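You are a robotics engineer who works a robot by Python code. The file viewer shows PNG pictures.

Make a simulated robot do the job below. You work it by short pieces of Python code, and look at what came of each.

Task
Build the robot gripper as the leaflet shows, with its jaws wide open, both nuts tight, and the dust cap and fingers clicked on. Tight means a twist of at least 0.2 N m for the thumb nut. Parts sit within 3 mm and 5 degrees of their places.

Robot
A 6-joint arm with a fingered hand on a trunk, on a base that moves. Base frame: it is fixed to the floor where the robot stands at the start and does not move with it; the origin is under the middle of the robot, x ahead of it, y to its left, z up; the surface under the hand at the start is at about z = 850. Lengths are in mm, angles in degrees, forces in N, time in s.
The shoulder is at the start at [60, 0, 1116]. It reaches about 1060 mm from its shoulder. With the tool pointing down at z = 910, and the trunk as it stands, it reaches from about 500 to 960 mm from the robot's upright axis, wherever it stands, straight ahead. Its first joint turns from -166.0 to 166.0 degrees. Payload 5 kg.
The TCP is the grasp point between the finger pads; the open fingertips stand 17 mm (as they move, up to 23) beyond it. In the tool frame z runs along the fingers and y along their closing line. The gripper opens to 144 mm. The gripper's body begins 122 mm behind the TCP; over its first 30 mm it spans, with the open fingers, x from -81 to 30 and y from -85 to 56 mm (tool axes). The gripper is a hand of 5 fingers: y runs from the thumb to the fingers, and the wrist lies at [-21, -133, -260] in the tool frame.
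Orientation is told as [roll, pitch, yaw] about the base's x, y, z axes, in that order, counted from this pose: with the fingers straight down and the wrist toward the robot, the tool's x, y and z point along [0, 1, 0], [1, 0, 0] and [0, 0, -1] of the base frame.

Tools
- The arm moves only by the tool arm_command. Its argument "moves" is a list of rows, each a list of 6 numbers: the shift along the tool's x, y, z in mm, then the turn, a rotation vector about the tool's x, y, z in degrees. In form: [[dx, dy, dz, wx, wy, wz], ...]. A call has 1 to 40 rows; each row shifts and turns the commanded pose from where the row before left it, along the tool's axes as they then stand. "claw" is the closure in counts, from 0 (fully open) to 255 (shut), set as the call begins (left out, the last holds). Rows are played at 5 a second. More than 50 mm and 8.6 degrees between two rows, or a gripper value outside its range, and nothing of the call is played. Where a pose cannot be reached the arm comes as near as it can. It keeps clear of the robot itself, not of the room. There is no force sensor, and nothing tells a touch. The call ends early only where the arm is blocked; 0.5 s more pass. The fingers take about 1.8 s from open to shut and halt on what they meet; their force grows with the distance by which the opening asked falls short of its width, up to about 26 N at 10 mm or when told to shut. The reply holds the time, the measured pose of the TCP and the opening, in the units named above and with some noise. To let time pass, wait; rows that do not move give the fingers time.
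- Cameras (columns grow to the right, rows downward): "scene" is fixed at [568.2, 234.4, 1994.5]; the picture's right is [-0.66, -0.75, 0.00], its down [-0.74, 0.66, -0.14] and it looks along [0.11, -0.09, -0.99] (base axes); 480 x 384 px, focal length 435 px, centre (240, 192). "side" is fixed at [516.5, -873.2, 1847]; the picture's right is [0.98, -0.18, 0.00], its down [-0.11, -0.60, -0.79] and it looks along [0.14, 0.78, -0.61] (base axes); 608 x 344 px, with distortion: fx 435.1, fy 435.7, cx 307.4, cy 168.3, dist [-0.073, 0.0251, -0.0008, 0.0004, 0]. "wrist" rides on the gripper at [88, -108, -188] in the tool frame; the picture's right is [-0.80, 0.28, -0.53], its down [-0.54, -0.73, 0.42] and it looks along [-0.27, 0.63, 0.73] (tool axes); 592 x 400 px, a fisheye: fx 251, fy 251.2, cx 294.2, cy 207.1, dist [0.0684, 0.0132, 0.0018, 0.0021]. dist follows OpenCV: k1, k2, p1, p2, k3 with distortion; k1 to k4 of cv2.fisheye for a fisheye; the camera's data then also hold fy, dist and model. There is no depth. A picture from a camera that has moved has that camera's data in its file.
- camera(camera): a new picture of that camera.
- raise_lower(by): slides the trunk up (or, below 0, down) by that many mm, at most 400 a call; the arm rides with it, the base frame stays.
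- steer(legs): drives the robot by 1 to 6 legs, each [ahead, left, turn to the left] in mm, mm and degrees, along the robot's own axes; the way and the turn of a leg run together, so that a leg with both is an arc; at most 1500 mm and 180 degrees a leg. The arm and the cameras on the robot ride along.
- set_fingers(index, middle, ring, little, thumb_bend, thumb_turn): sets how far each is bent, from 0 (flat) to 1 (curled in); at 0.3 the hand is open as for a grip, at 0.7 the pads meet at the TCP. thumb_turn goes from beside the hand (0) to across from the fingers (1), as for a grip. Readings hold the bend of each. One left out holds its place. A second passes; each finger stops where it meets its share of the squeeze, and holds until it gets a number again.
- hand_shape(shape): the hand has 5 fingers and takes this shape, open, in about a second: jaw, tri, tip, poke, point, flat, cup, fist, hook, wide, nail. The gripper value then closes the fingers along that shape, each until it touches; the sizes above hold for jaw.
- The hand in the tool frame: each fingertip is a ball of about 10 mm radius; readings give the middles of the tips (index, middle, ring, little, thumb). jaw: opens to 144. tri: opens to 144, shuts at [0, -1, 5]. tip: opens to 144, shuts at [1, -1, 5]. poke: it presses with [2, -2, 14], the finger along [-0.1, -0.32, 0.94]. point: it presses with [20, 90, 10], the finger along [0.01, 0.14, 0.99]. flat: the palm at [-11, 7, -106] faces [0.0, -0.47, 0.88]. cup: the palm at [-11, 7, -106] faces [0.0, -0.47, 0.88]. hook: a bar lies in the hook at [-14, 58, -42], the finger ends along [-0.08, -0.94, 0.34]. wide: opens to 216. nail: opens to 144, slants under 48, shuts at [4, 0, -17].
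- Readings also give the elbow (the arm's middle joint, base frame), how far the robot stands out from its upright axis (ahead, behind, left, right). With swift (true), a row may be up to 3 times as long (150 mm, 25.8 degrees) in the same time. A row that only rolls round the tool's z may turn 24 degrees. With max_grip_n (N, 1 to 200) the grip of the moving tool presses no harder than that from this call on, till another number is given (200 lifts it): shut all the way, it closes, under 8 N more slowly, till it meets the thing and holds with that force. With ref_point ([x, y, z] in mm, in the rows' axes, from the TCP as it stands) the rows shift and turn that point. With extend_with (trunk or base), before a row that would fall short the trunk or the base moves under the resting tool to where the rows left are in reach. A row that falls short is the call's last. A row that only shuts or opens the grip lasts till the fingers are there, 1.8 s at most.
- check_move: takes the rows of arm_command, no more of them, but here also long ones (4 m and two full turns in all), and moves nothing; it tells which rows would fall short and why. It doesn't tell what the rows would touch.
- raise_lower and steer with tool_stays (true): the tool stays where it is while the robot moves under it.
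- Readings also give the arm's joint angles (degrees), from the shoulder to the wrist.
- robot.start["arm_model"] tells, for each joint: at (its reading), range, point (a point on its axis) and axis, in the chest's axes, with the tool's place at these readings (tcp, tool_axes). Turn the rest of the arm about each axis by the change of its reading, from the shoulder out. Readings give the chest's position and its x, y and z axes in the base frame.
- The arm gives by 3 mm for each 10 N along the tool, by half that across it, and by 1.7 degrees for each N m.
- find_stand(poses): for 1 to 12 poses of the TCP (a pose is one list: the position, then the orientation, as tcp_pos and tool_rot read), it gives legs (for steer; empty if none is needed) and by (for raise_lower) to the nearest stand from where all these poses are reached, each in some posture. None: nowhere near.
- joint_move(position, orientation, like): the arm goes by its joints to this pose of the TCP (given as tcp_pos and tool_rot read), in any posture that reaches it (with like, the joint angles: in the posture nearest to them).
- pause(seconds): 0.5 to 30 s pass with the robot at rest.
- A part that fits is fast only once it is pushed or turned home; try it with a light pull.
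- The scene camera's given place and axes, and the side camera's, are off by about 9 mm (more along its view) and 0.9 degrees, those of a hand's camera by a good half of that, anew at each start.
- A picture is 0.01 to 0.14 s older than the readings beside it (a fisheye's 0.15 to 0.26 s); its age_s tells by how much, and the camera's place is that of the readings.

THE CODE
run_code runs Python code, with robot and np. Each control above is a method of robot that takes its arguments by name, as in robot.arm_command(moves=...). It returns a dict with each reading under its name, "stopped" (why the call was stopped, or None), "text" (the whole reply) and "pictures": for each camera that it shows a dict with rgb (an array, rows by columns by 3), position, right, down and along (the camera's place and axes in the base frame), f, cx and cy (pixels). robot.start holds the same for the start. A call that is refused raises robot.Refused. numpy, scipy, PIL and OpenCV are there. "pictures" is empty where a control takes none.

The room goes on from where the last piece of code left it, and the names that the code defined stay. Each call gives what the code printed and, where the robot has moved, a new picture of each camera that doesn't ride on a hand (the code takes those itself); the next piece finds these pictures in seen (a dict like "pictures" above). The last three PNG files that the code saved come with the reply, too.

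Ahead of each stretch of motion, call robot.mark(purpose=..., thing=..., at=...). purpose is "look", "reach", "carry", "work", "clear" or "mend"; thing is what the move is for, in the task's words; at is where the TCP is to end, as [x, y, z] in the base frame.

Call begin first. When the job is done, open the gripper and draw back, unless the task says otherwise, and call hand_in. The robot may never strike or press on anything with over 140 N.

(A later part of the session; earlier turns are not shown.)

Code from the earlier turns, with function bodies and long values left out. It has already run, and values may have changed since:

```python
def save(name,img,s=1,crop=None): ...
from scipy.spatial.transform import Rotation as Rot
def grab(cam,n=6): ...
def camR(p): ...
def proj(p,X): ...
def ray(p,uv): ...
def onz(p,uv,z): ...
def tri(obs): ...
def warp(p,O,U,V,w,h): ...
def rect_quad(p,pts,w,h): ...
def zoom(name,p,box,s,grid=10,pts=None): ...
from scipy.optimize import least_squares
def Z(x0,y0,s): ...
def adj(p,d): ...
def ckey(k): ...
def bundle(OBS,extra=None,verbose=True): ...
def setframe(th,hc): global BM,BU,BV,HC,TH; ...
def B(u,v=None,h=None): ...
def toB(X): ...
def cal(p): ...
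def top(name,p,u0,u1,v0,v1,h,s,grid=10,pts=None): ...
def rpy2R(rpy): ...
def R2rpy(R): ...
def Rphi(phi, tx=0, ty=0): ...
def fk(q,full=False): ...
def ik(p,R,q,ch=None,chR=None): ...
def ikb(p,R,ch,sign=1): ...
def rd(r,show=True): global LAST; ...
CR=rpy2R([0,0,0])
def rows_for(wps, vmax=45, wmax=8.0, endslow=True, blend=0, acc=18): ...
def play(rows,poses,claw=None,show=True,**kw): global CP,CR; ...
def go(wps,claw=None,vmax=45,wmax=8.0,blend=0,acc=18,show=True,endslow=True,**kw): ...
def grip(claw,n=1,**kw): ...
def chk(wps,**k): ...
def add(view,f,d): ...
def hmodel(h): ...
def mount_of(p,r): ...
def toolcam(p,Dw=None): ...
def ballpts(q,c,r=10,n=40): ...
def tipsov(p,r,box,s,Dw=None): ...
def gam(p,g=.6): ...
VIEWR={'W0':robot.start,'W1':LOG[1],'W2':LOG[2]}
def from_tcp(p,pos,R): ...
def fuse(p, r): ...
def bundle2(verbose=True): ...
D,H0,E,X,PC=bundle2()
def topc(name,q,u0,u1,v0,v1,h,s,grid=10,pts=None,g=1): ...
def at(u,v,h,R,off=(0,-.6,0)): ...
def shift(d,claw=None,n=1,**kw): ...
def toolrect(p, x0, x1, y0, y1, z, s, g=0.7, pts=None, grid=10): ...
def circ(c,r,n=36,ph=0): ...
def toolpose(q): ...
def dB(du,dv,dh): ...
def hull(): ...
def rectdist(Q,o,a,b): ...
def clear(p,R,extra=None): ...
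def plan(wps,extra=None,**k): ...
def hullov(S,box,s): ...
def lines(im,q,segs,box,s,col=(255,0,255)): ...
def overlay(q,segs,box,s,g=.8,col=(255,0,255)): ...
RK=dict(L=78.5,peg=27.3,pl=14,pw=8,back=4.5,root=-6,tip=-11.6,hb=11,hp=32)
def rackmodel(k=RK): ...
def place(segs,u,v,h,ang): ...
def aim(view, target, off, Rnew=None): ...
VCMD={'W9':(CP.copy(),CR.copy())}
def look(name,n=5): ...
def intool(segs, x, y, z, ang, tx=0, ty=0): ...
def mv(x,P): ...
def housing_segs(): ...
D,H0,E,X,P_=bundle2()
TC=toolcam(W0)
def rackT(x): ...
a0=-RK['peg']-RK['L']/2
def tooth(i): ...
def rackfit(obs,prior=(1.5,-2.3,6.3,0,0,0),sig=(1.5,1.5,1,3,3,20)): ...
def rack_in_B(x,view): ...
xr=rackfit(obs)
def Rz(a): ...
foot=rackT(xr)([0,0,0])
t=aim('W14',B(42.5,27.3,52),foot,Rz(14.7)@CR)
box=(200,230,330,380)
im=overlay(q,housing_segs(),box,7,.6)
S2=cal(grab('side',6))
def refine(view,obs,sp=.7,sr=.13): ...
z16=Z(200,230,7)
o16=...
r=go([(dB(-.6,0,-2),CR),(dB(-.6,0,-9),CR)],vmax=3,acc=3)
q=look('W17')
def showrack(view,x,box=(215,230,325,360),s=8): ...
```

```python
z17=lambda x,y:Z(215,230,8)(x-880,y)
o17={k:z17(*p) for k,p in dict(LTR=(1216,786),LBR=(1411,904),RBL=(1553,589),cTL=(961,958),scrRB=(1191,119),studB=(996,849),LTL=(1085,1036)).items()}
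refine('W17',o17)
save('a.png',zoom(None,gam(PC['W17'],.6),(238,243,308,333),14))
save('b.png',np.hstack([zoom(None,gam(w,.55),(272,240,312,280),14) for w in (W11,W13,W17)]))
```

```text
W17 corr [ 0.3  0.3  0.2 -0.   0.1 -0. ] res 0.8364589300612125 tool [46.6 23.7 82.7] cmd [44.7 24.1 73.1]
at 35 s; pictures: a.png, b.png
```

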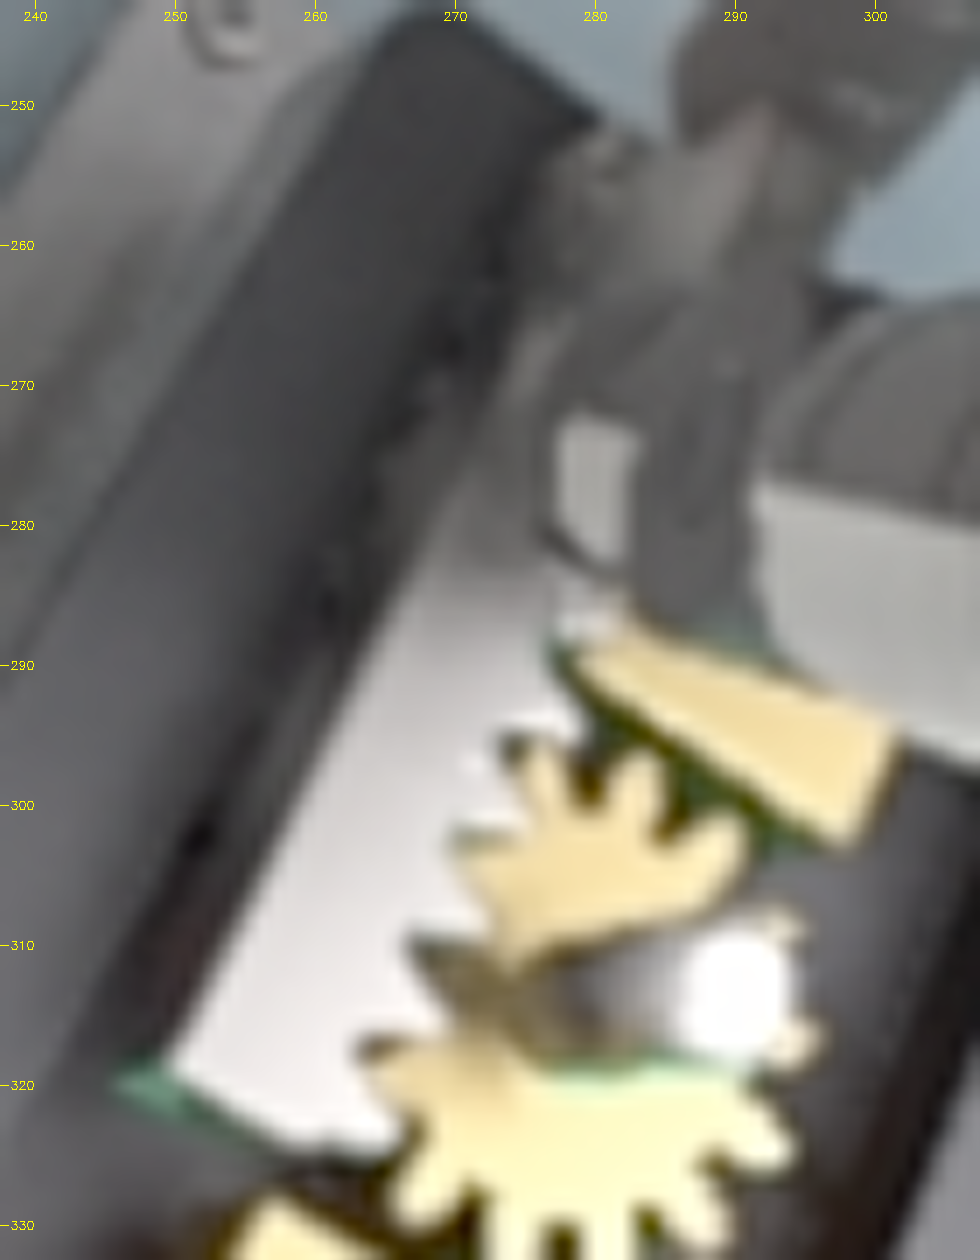

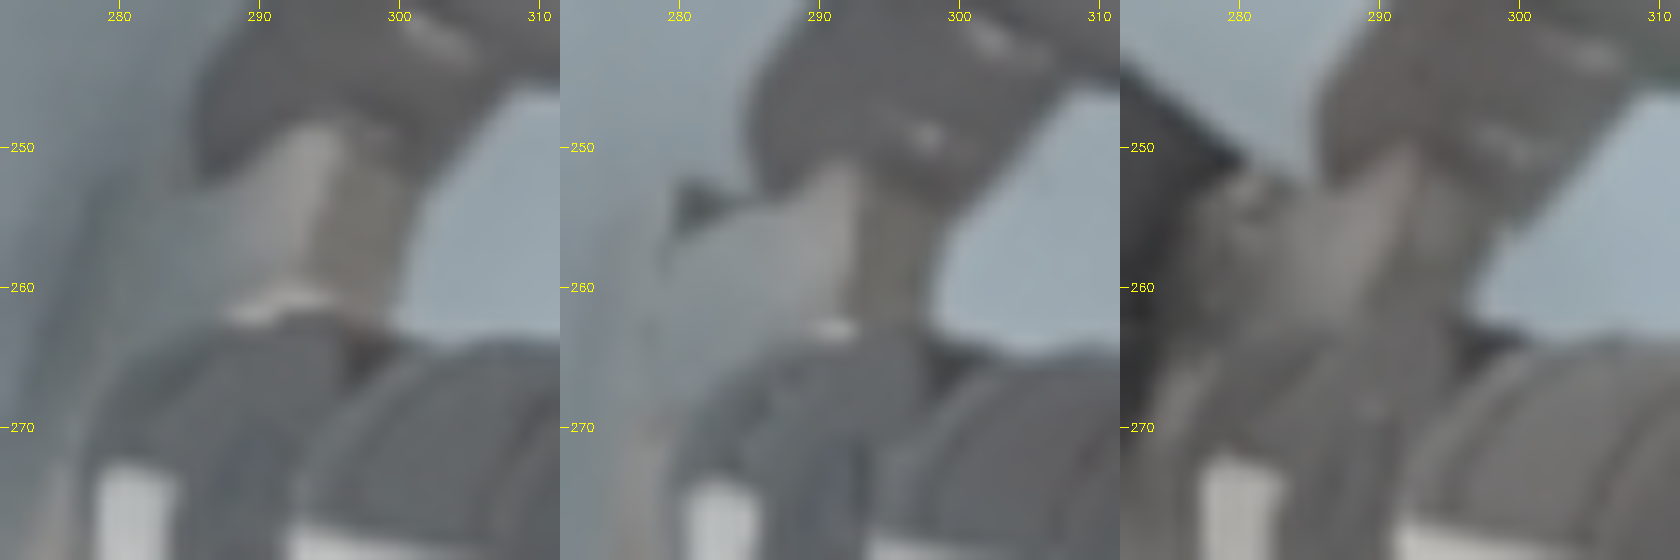

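```python
z=Z(238,243,14)
obs=[((a0,RK['back'],10),z(163,1072))]
# roots between the teeth and the back edge give a firmer fit than the bloomed tips
obs+=[((a0+7.854*i,RK['root'],10),z(*p)) for i,p in ((2,(352,1045)),(3,(402,938)),(4,(448,835)),(5,(498,737)),(6,(545,640)))]
obs+=[((-4.0,4,34),z(722,205))][:0]
def rackfit2(obs,view,hfoot,edge=(),prior=(2,-1,9,0,0,7)):
    p,R=toolpose(PC[view]);P=np.array([o[0] for o in obs]);UV=np.array([o[1] for o in obs])
    def f(x):
        T=rackT(x);r=[((proj(TC,T(P))-UV)/.4).ravel()]
        A=toB(T(np.array([(0,0,0),(-60,0,0)]))@R.T+p)
        r.append([(A[0,2]-hfoot)/.4,(A[1,2]-hfoot)/1.5,x[4]/3])
        for (pa,pb),uv in edge:
            L=proj(TC,T(np.linspace(pa,pb,200)));i=np.argmin(np.linalg.norm(L-uv,axis=1));i=min(max(i,1),198);d=L[i+1]-L[i-1];d/=np.linalg.norm(d)
            r.append([(d[0]*(uv[1]-L[i,1])-d[1]*(uv[0]-L[i,0]))/.4])
        return np.concatenate(r)
    s=least_squares(f,np.array(prior,float),loss='soft_l1');print(s.x,s.fun);return s.x
BE=((a0,RK['back'],10),(12,RK['back'],10))
xr=rackfit2(obs,'W17',48.5,[(BE,z(*p)) for p in ((275,840),(385,612),(470,440))])
rack_in_B(xr,'W17');showrack('W17',xr,(235,240,315,340),10)
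```

```text
[ 4.2 -8.8  9.2  1.2 -1.4  4.7] [-6.1 18.9  0.7 -1.4  0.  -0.7 -0.2 -0.3 -1.3 -0.3 -2.1 -0.1 -0.1  0.4 -0.5 -2.1 -1.6 -0.9]
post foot [37.1 26.3 48.5] back corners [-29.5  27.6  49.1] [48.9 31.1 48.2] angle 2.55 post top [37.5 27.  82.4]
at 35 s; pictures: a.png
```

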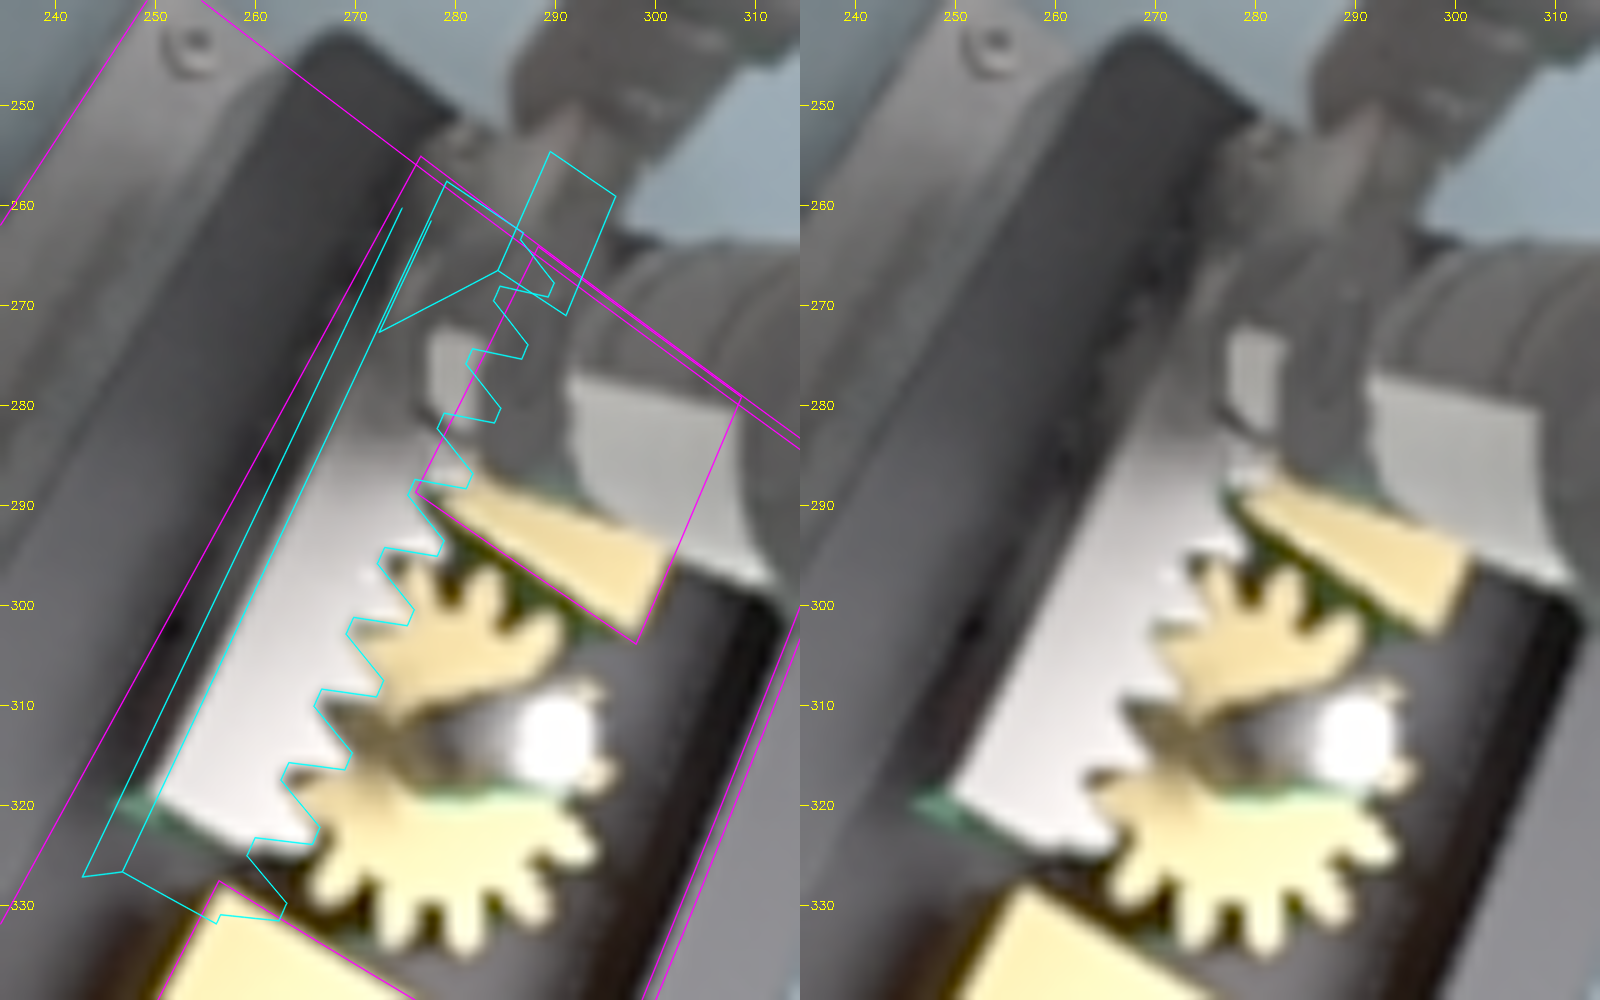

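```python
obs=[((a0,RK['back'],10),z(163,1072))]+[((a0+7.854*i,RK['root'],10),z(*p)) for i,p in ((1,(352,1045)),(2,(402,938)),(3,(448,835)),(4,(498,737)),(5,(545,640)))]
xr=rackfit2(obs,'W17',48.5,[(BE,z(*p)) for p in ((275,840),(385,612),(470,440))])
rack_in_B(xr,'W17');showrack('W17',xr,(235,240,315,340),10)
```

```text
[ 5.2 -1.3  9.4  0.8 -8.   5. ] [ 1.   0.1 -0.  -1.1 -0.5 -0.4 -0.5  0.  -1.4  0.  -2.   0.2  0.3  0.  -2.7 -1.  -1.  -0.6]
post foot [44.9 25.3 48.6] back corners [-21.8  27.   48. ] [56.7 30.1 48. ] angle 2.23 post top [44.7 30.  82.3]
at 35 s; pictures: a.png
```

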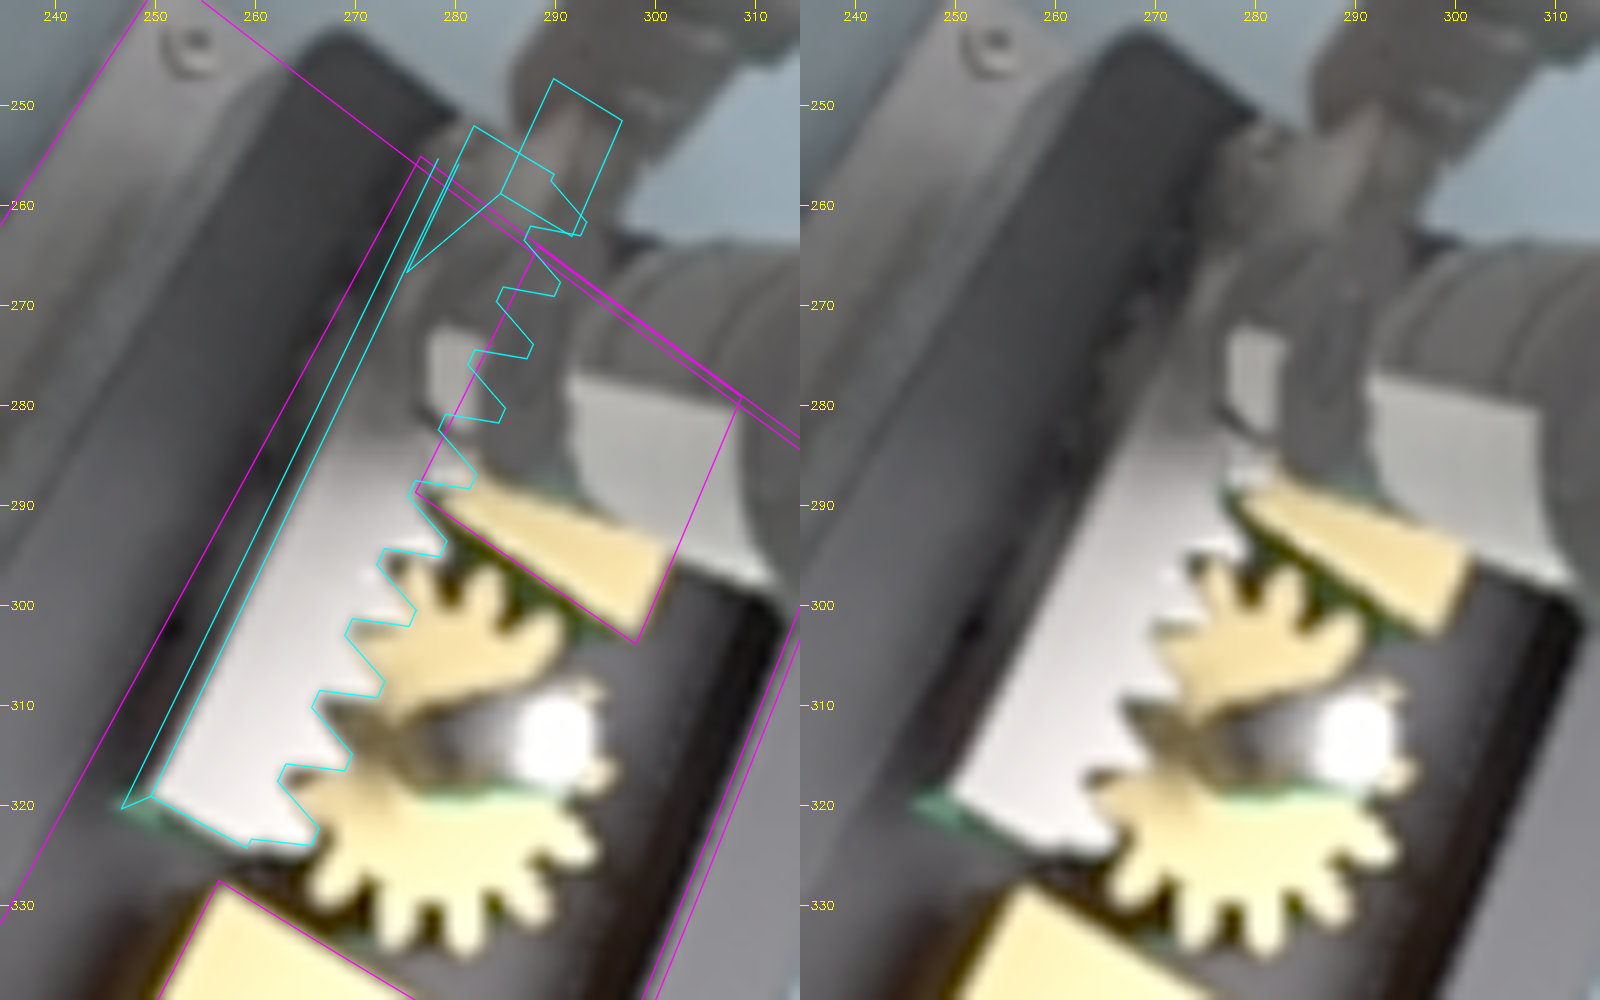

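```python
robot.mark(purpose='mend',thing='rack',at=B(44,25,70).tolist())
p1=dB(0,0,10.5);R1=Rz(-1.2)@CR
r=go([(p1,CR),(dB(-1.3,1.0,11.3),R1)],vmax=6,acc=6,wmax=2,max_grip_n=14);print(r['fingertips'])
q=look('W18')
showrack('W18',xr,(215,230,325,360),8)
```

```text
t 36.3 B [44.  25.4 83.8] phi -83.7 rp [-0.3, 0.0] w 5.8 q [-20.3, 18.0, 0.0, 93.8, -60.0, 70.9, 67.4] stop None
   err(B) meas-cmd [ 0.6  0.3 -0.6] rot(tool) [-0.  -0.3 -0. ]
[[2.2, 10.6, 5.7], [-12.1, -3.0, -83.1], [-35.5, -6.5, -92.4], [-52.1, -7.5, -100.3], [0.7, -17.9, 3.5]]
at 36 s; pictures: scene, side, a.png
```

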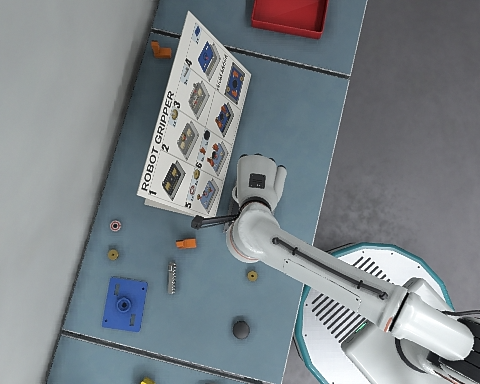

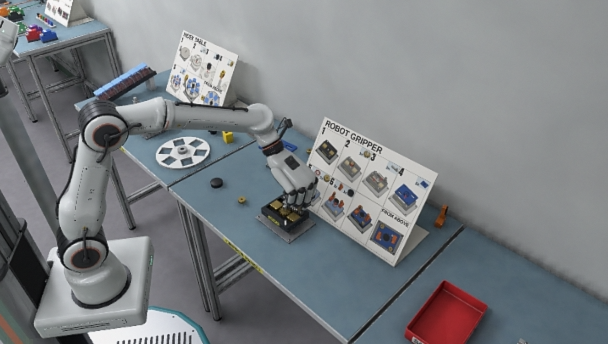

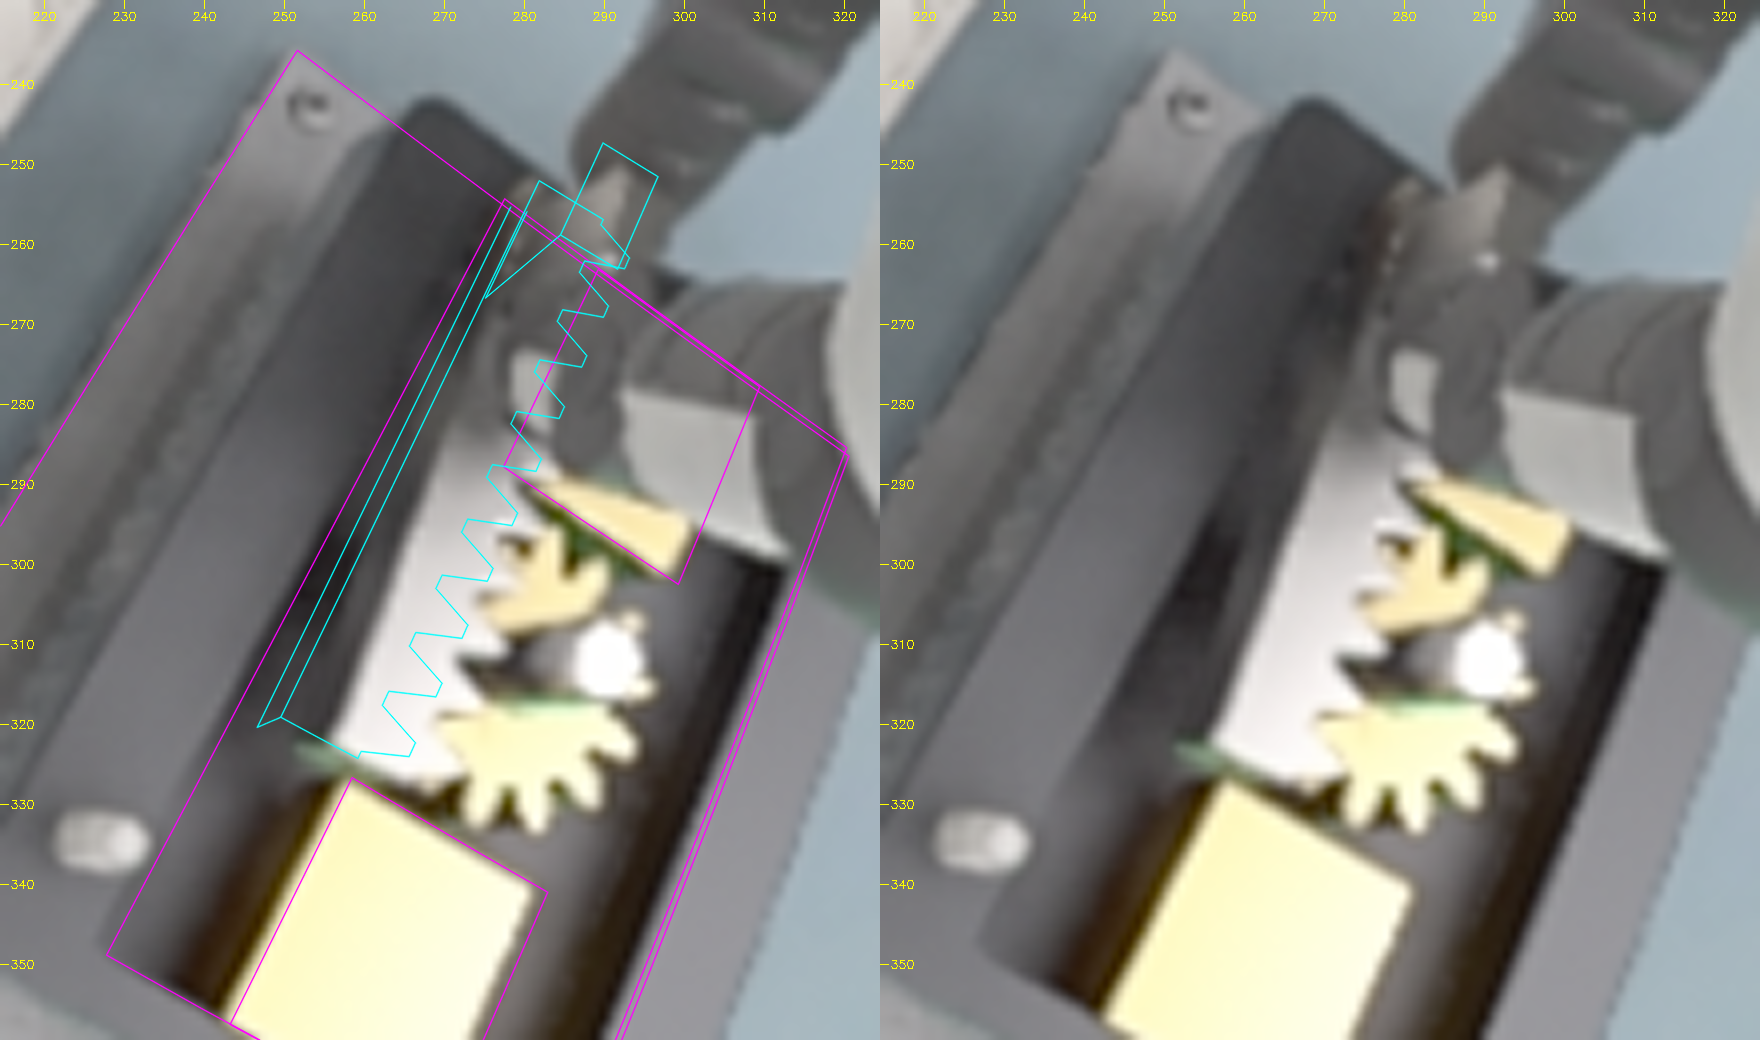

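```python
W18b=grab('wrist',5)
save('a.png',np.hstack([zoom(None,gam(w,.6),(245,243,305,333),13) for w in (W18,W18b)]))
```

```text
at 36 s; pictures: a.png
```

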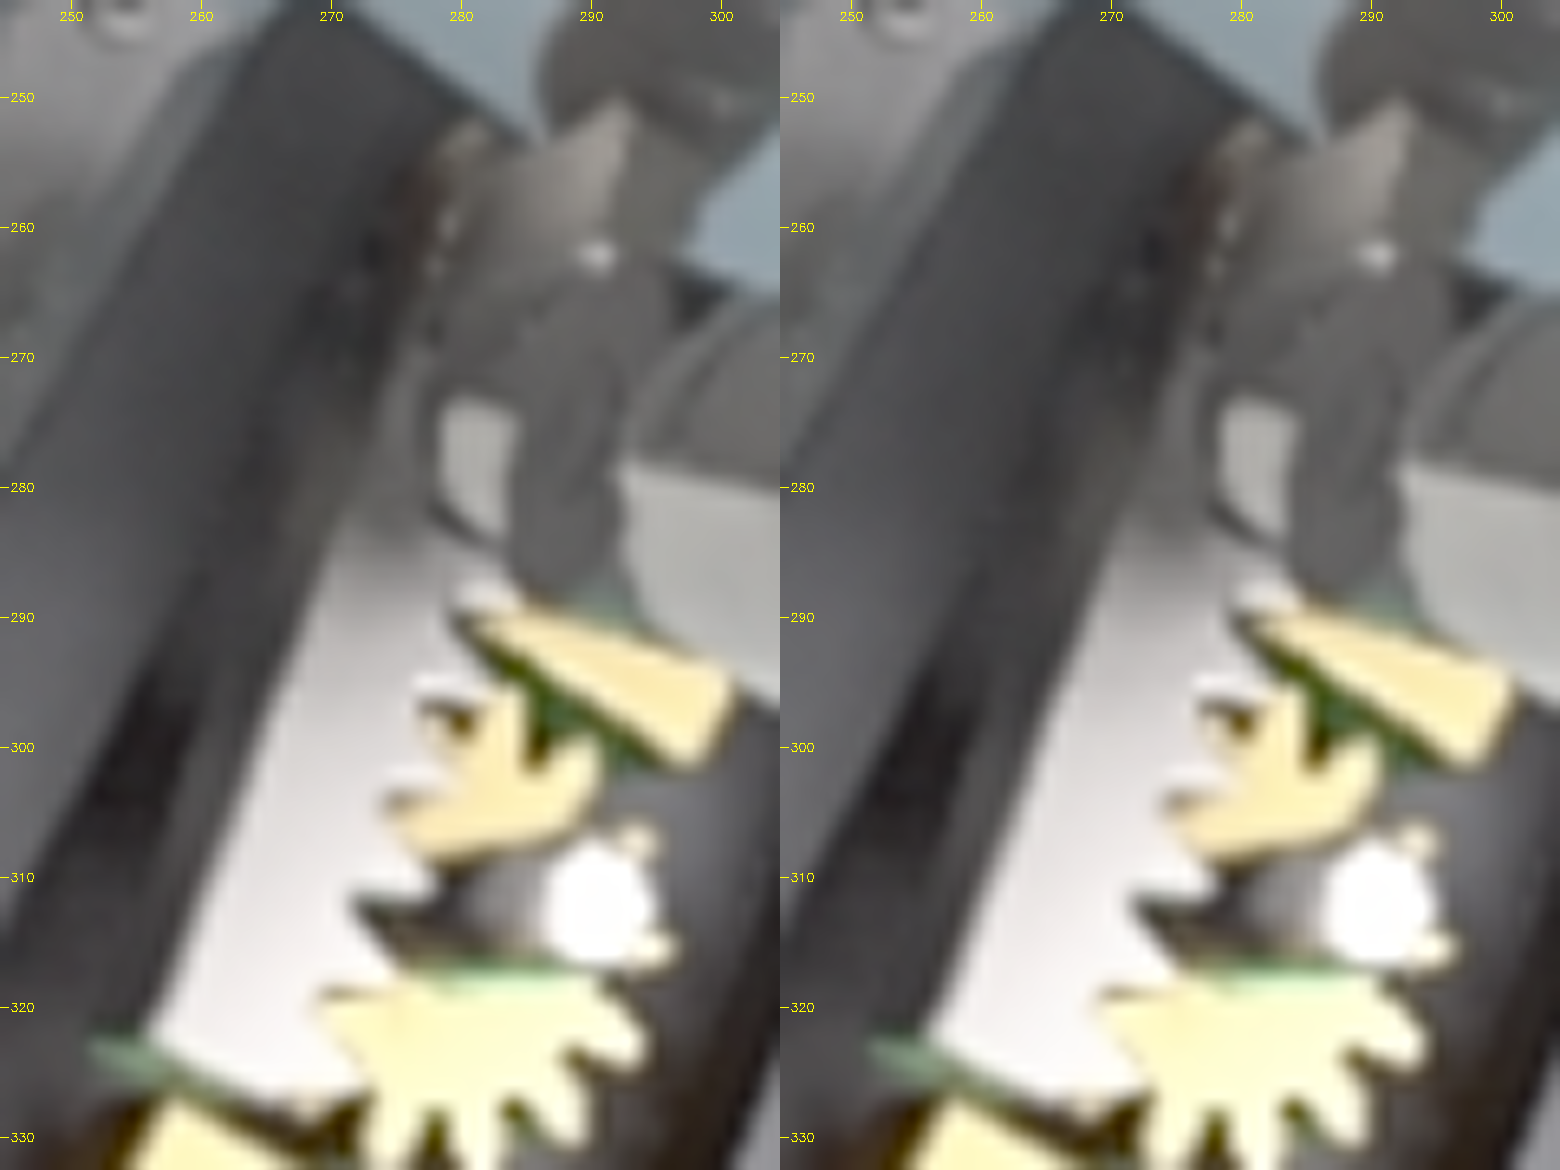

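```python
z18=lambda x,y:Z(215,230,8)(x-880,y)
refine('W18',{k:z18(*p) for k,p in dict(LTR=(1224,776),LBR=(1414,890),RBL=(1554,579),cTL=(976,944),scrRB=(1190,108),studB=(1009,843),LTL=(1101,1020)).items()})
z=Z(245,243,13)
def rackfit3(obs,view,zfoot,edge=(),prior=(2,-1,9,0,0,0),sroll=1.5,spitch=1.5):
    P=np.array([o[0] for o in obs]);UV=np.array([o[1] for o in obs]);SG=np.array([o[2] if len(o)>2 else .4 for o in obs])[:,None]
    def f(x):
        T=rackT(x);r=[((proj(TC,T(P))-UV)/SG).ravel(),[(x[2]+25-zfoot)/.4,x[3]/spitch,x[4]/sroll]]
        for (pa,pb),uv in edge:
            L=proj(TC,T(np.linspace(pa,pb,200)));i=np.argmin(np.linalg.norm(L-uv,axis=1));i=min(max(i,1),198);d=L[i+1]-L[i-1];d/=np.linalg.norm(d)
            r.append([(d[0]*(uv[1]-L[i,1])-d[1]*(uv[0]-L[i,0]))/.4])
        return np.concatenate(r)
    s=least_squares(f,np.array(prior,float),loss='soft_l1');print(s.x,s.fun);return s.x
obs=[((a0,RK['back'],10),z(146,1040)),((a0,RK['back'],0),z(88,1045),.7),((-6.3,3.3,33.5),z(596,255),.6)]+[((a0+7.854*i,RK['root'],10),z(*p),.7) for i,p in ((1,(315,995)),(2,(345,903)),(3,(378,802)),(4,(413,708)),(5,(443,615)))]
xr=rackfit3(obs,'W18',34.3,[(BE,z(*p)) for p in ((232,800),(312,600))])
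rack_in_B(xr,'W18');showrack('W18',xr,(235,240,315,340),10)
```

```text
W18 corr [ 0.5  0.3 -0.2 -0.   0.1 -0. ] res 0.7593844131662307 tool [44.8 24.  83.9] cmd [43.4 25.1 84.4]
[ 1.2 -1.4  9.3  0.1  0.1  0.8] [ 0.  -0.   0.1 -0.  -0.4 -0.3 -1.3  0.2 -0.6 -0.6 -0.4 -0.1 -0.4 -0.1 -0.   0.  -0.   0.1  0.1 -1.3 -0.8]
post foot [43.2 24.9 49.7] back corners [-23.4  22.8  49.8] [54.7 30.3 49.6] angle 5.50 post top [43.3 25.  83.7]
at 36 s; pictures: a.png
```

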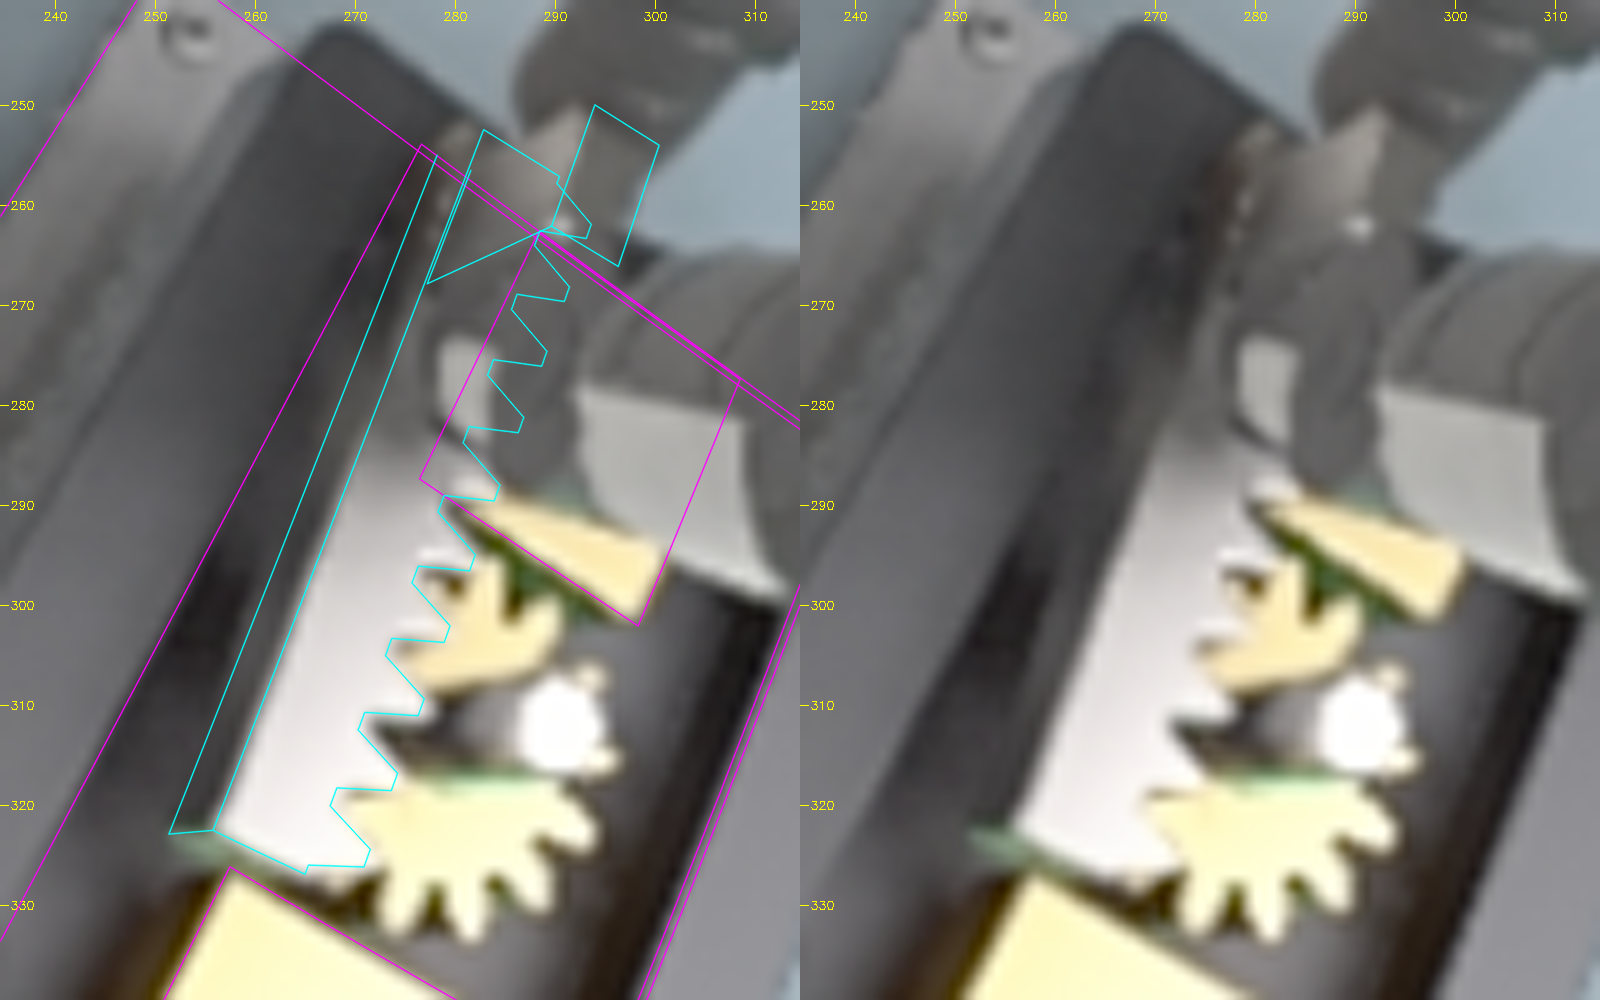

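```python
foot=rackT(xr)([0,0,0])
t=aim('W18',B(42.6,26.9,50.0),foot,Rz(-5.7)@CR)
r=go([t],vmax=6,wmax=1.5,acc=4);print(r['fingertips'])
q=look('W19')
showrack('W19',xr,(215,230,325,360),8)
```

```text
t 37.7 B [43.5 26.2 84.4] phi -89.4 rp [0.0, -0.2] w 6.0 q [-21.1, 19.8, 0.0, 91.2, -61.8, 76.1, 70.5] stop None
   err(B) meas-cmd [ 0.8 -0.6 -0.3] rot(tool) [-0.2  0.  -0. ]
[[2.2, 10.6, 5.7], [-12.1, -3.0, -83.1], [-35.5, -6.5, -92.4], [-52.1, -7.5, -100.3], [0.7, -17.9, 3.5]]
at 38 s; pictures: scene, side, a.png
```

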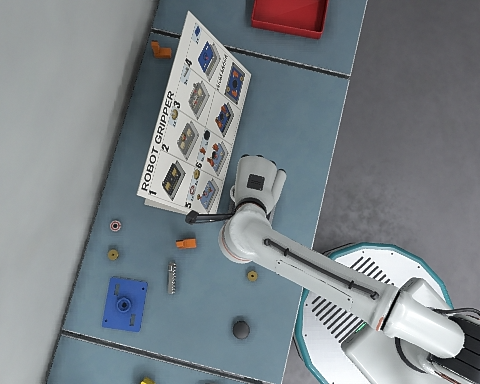

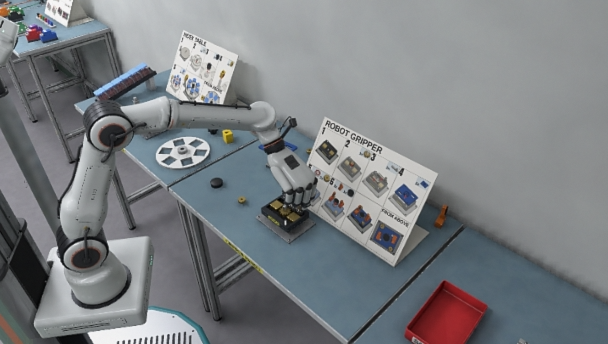

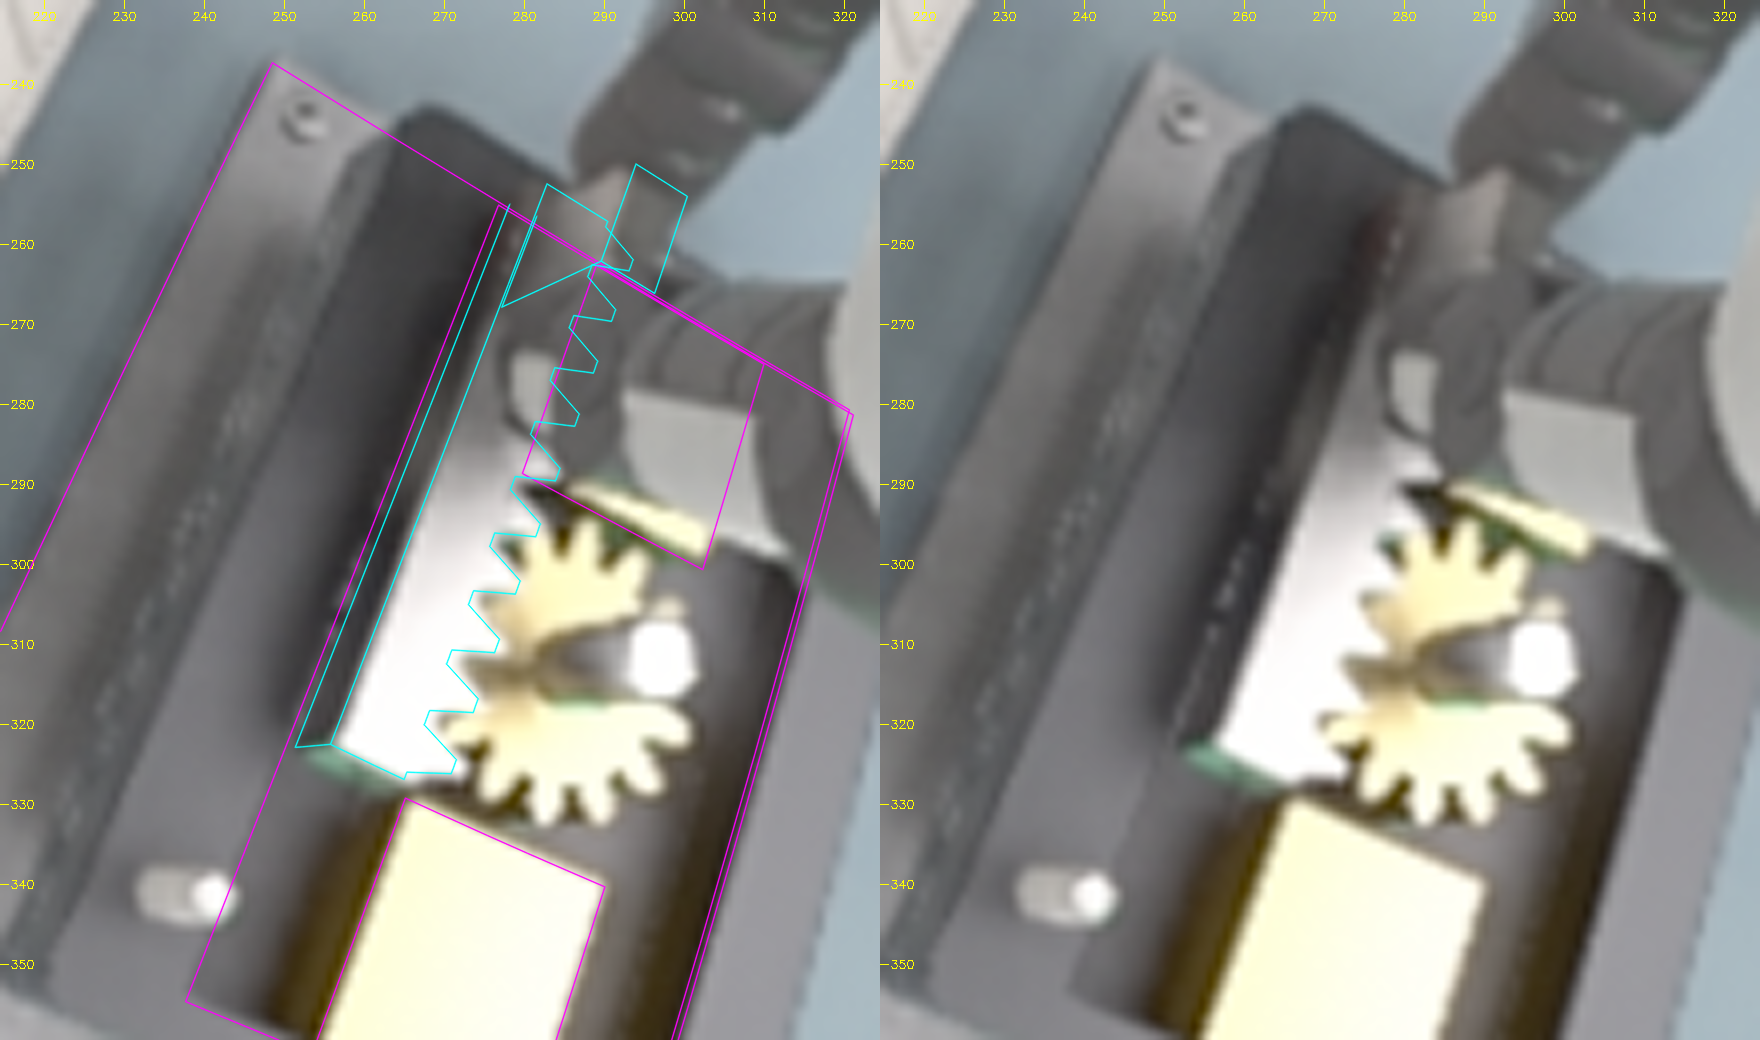

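```python
R1=Rz(-1.0)@CR
r=go([(dB(-.2,-.1,-1),R1),(dB(-.2,-.1,-5),R1)],vmax=2.5,wmax=1,acc=2.5);print(r['fingertips'])
q=look('W20')
showrack('W20',xr,(215,230,325,360),8)
```

```text
t 38.6 B [44.1 26.6 82.5] phi -90.2 rp [-0.1, -0.2] w 6.4 q [-21.2, 20.3, 0.0, 90.8, -61.9, 76.8, 70.9] stop None
   err(B) meas-cmd [ 1.6 -0.1  2.8] rot(tool) [-0.2 -0.1 -0.2]
[[2.2, 10.6, 5.7], [-12.1, -3.0, -83.1], [-35.5, -6.5, -92.4], [-52.1, -7.5, -100.3], [0.7, -17.9, 3.5]]
at 39 s; pictures: scene, side, a.png
```

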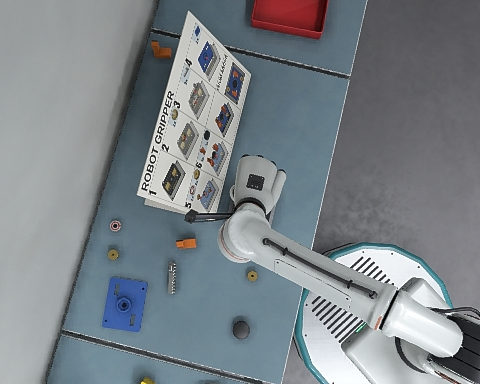

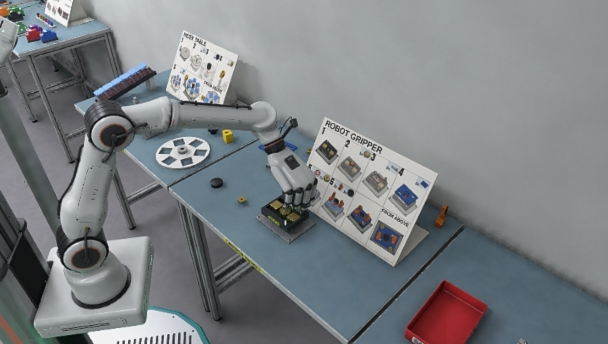

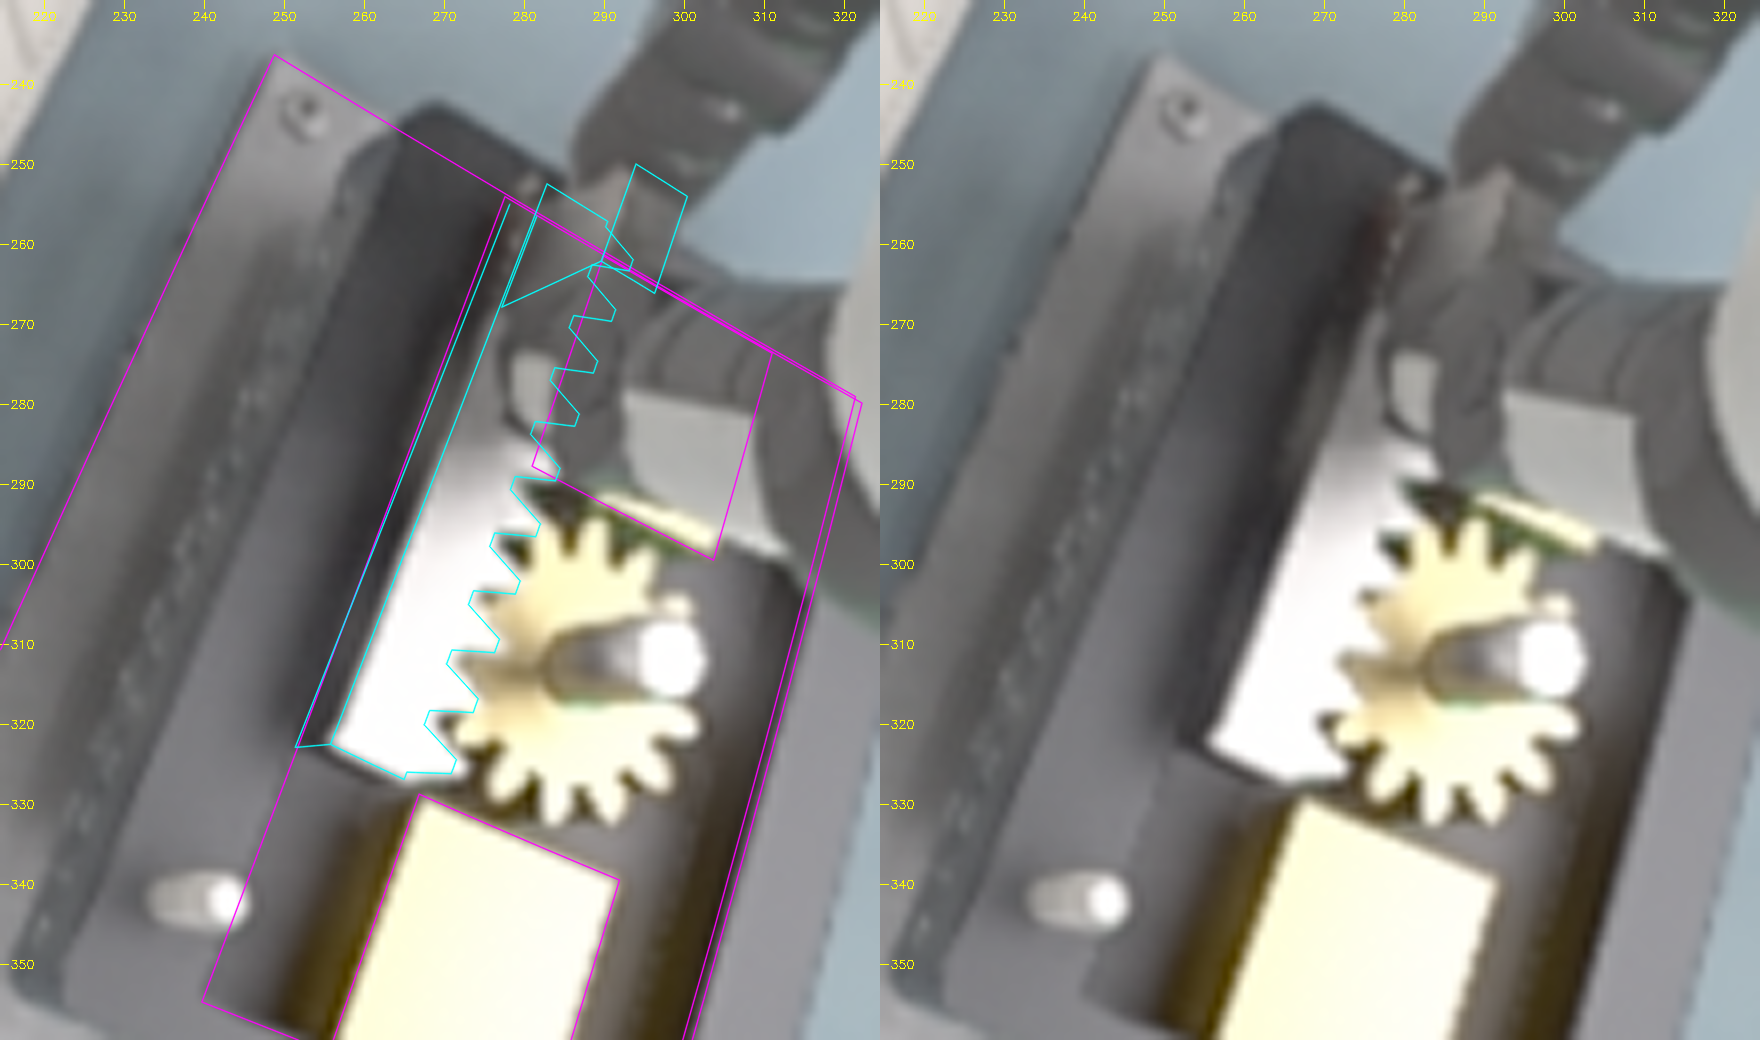

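```python
z20=lambda x,y:Z(215,230,8)(x-880,y)
W20=grab('wrist',16)
refine('W20',{k:z20(*p) for k,p in dict(LTR=(1301,797),LBR=(1499,879),RBL=(1595,554),cTL=(1080,997),scrRB=(1186,113),studB=(1109,902)).items()})
q=dict(PC['W20']);q['rgb']=np.clip((q['rgb']-15)*2.6,0,255)
box=(255,238,305,298)
im=overlay(q,housing_segs(),box,15,1);lines(im,TC,[rackT(xr)(S) for S in rackmodel()],np.array(box),15,(0,255,255))
save('a.png',np.hstack([im,zoom(None,q,box,15)]))
rack_in_B(xr,'W20')
def topq(q,*a,**k):return topc(None,q,*a,**k)
save('b.png',np.vstack([topq(q,-40,70,10,55,58.5,12,10),topq(q,-40,70,10,55,48.5,12,10)]))
```

```text
W20 corr [-0.2  0.1 -0.  -0.   0.   0. ] res 0.8672906868533801 tool [43.9 25.7 82.5] cmd [42.5 26.7 79.7]
post foot [42.5 26.9 48.2] back corners [-23.9  32.4  48.2] [54.5 31.  48.2] angle -1.01 post top [42.5 26.9 82.2]
at 39 s; pictures: a.png, b.png
```

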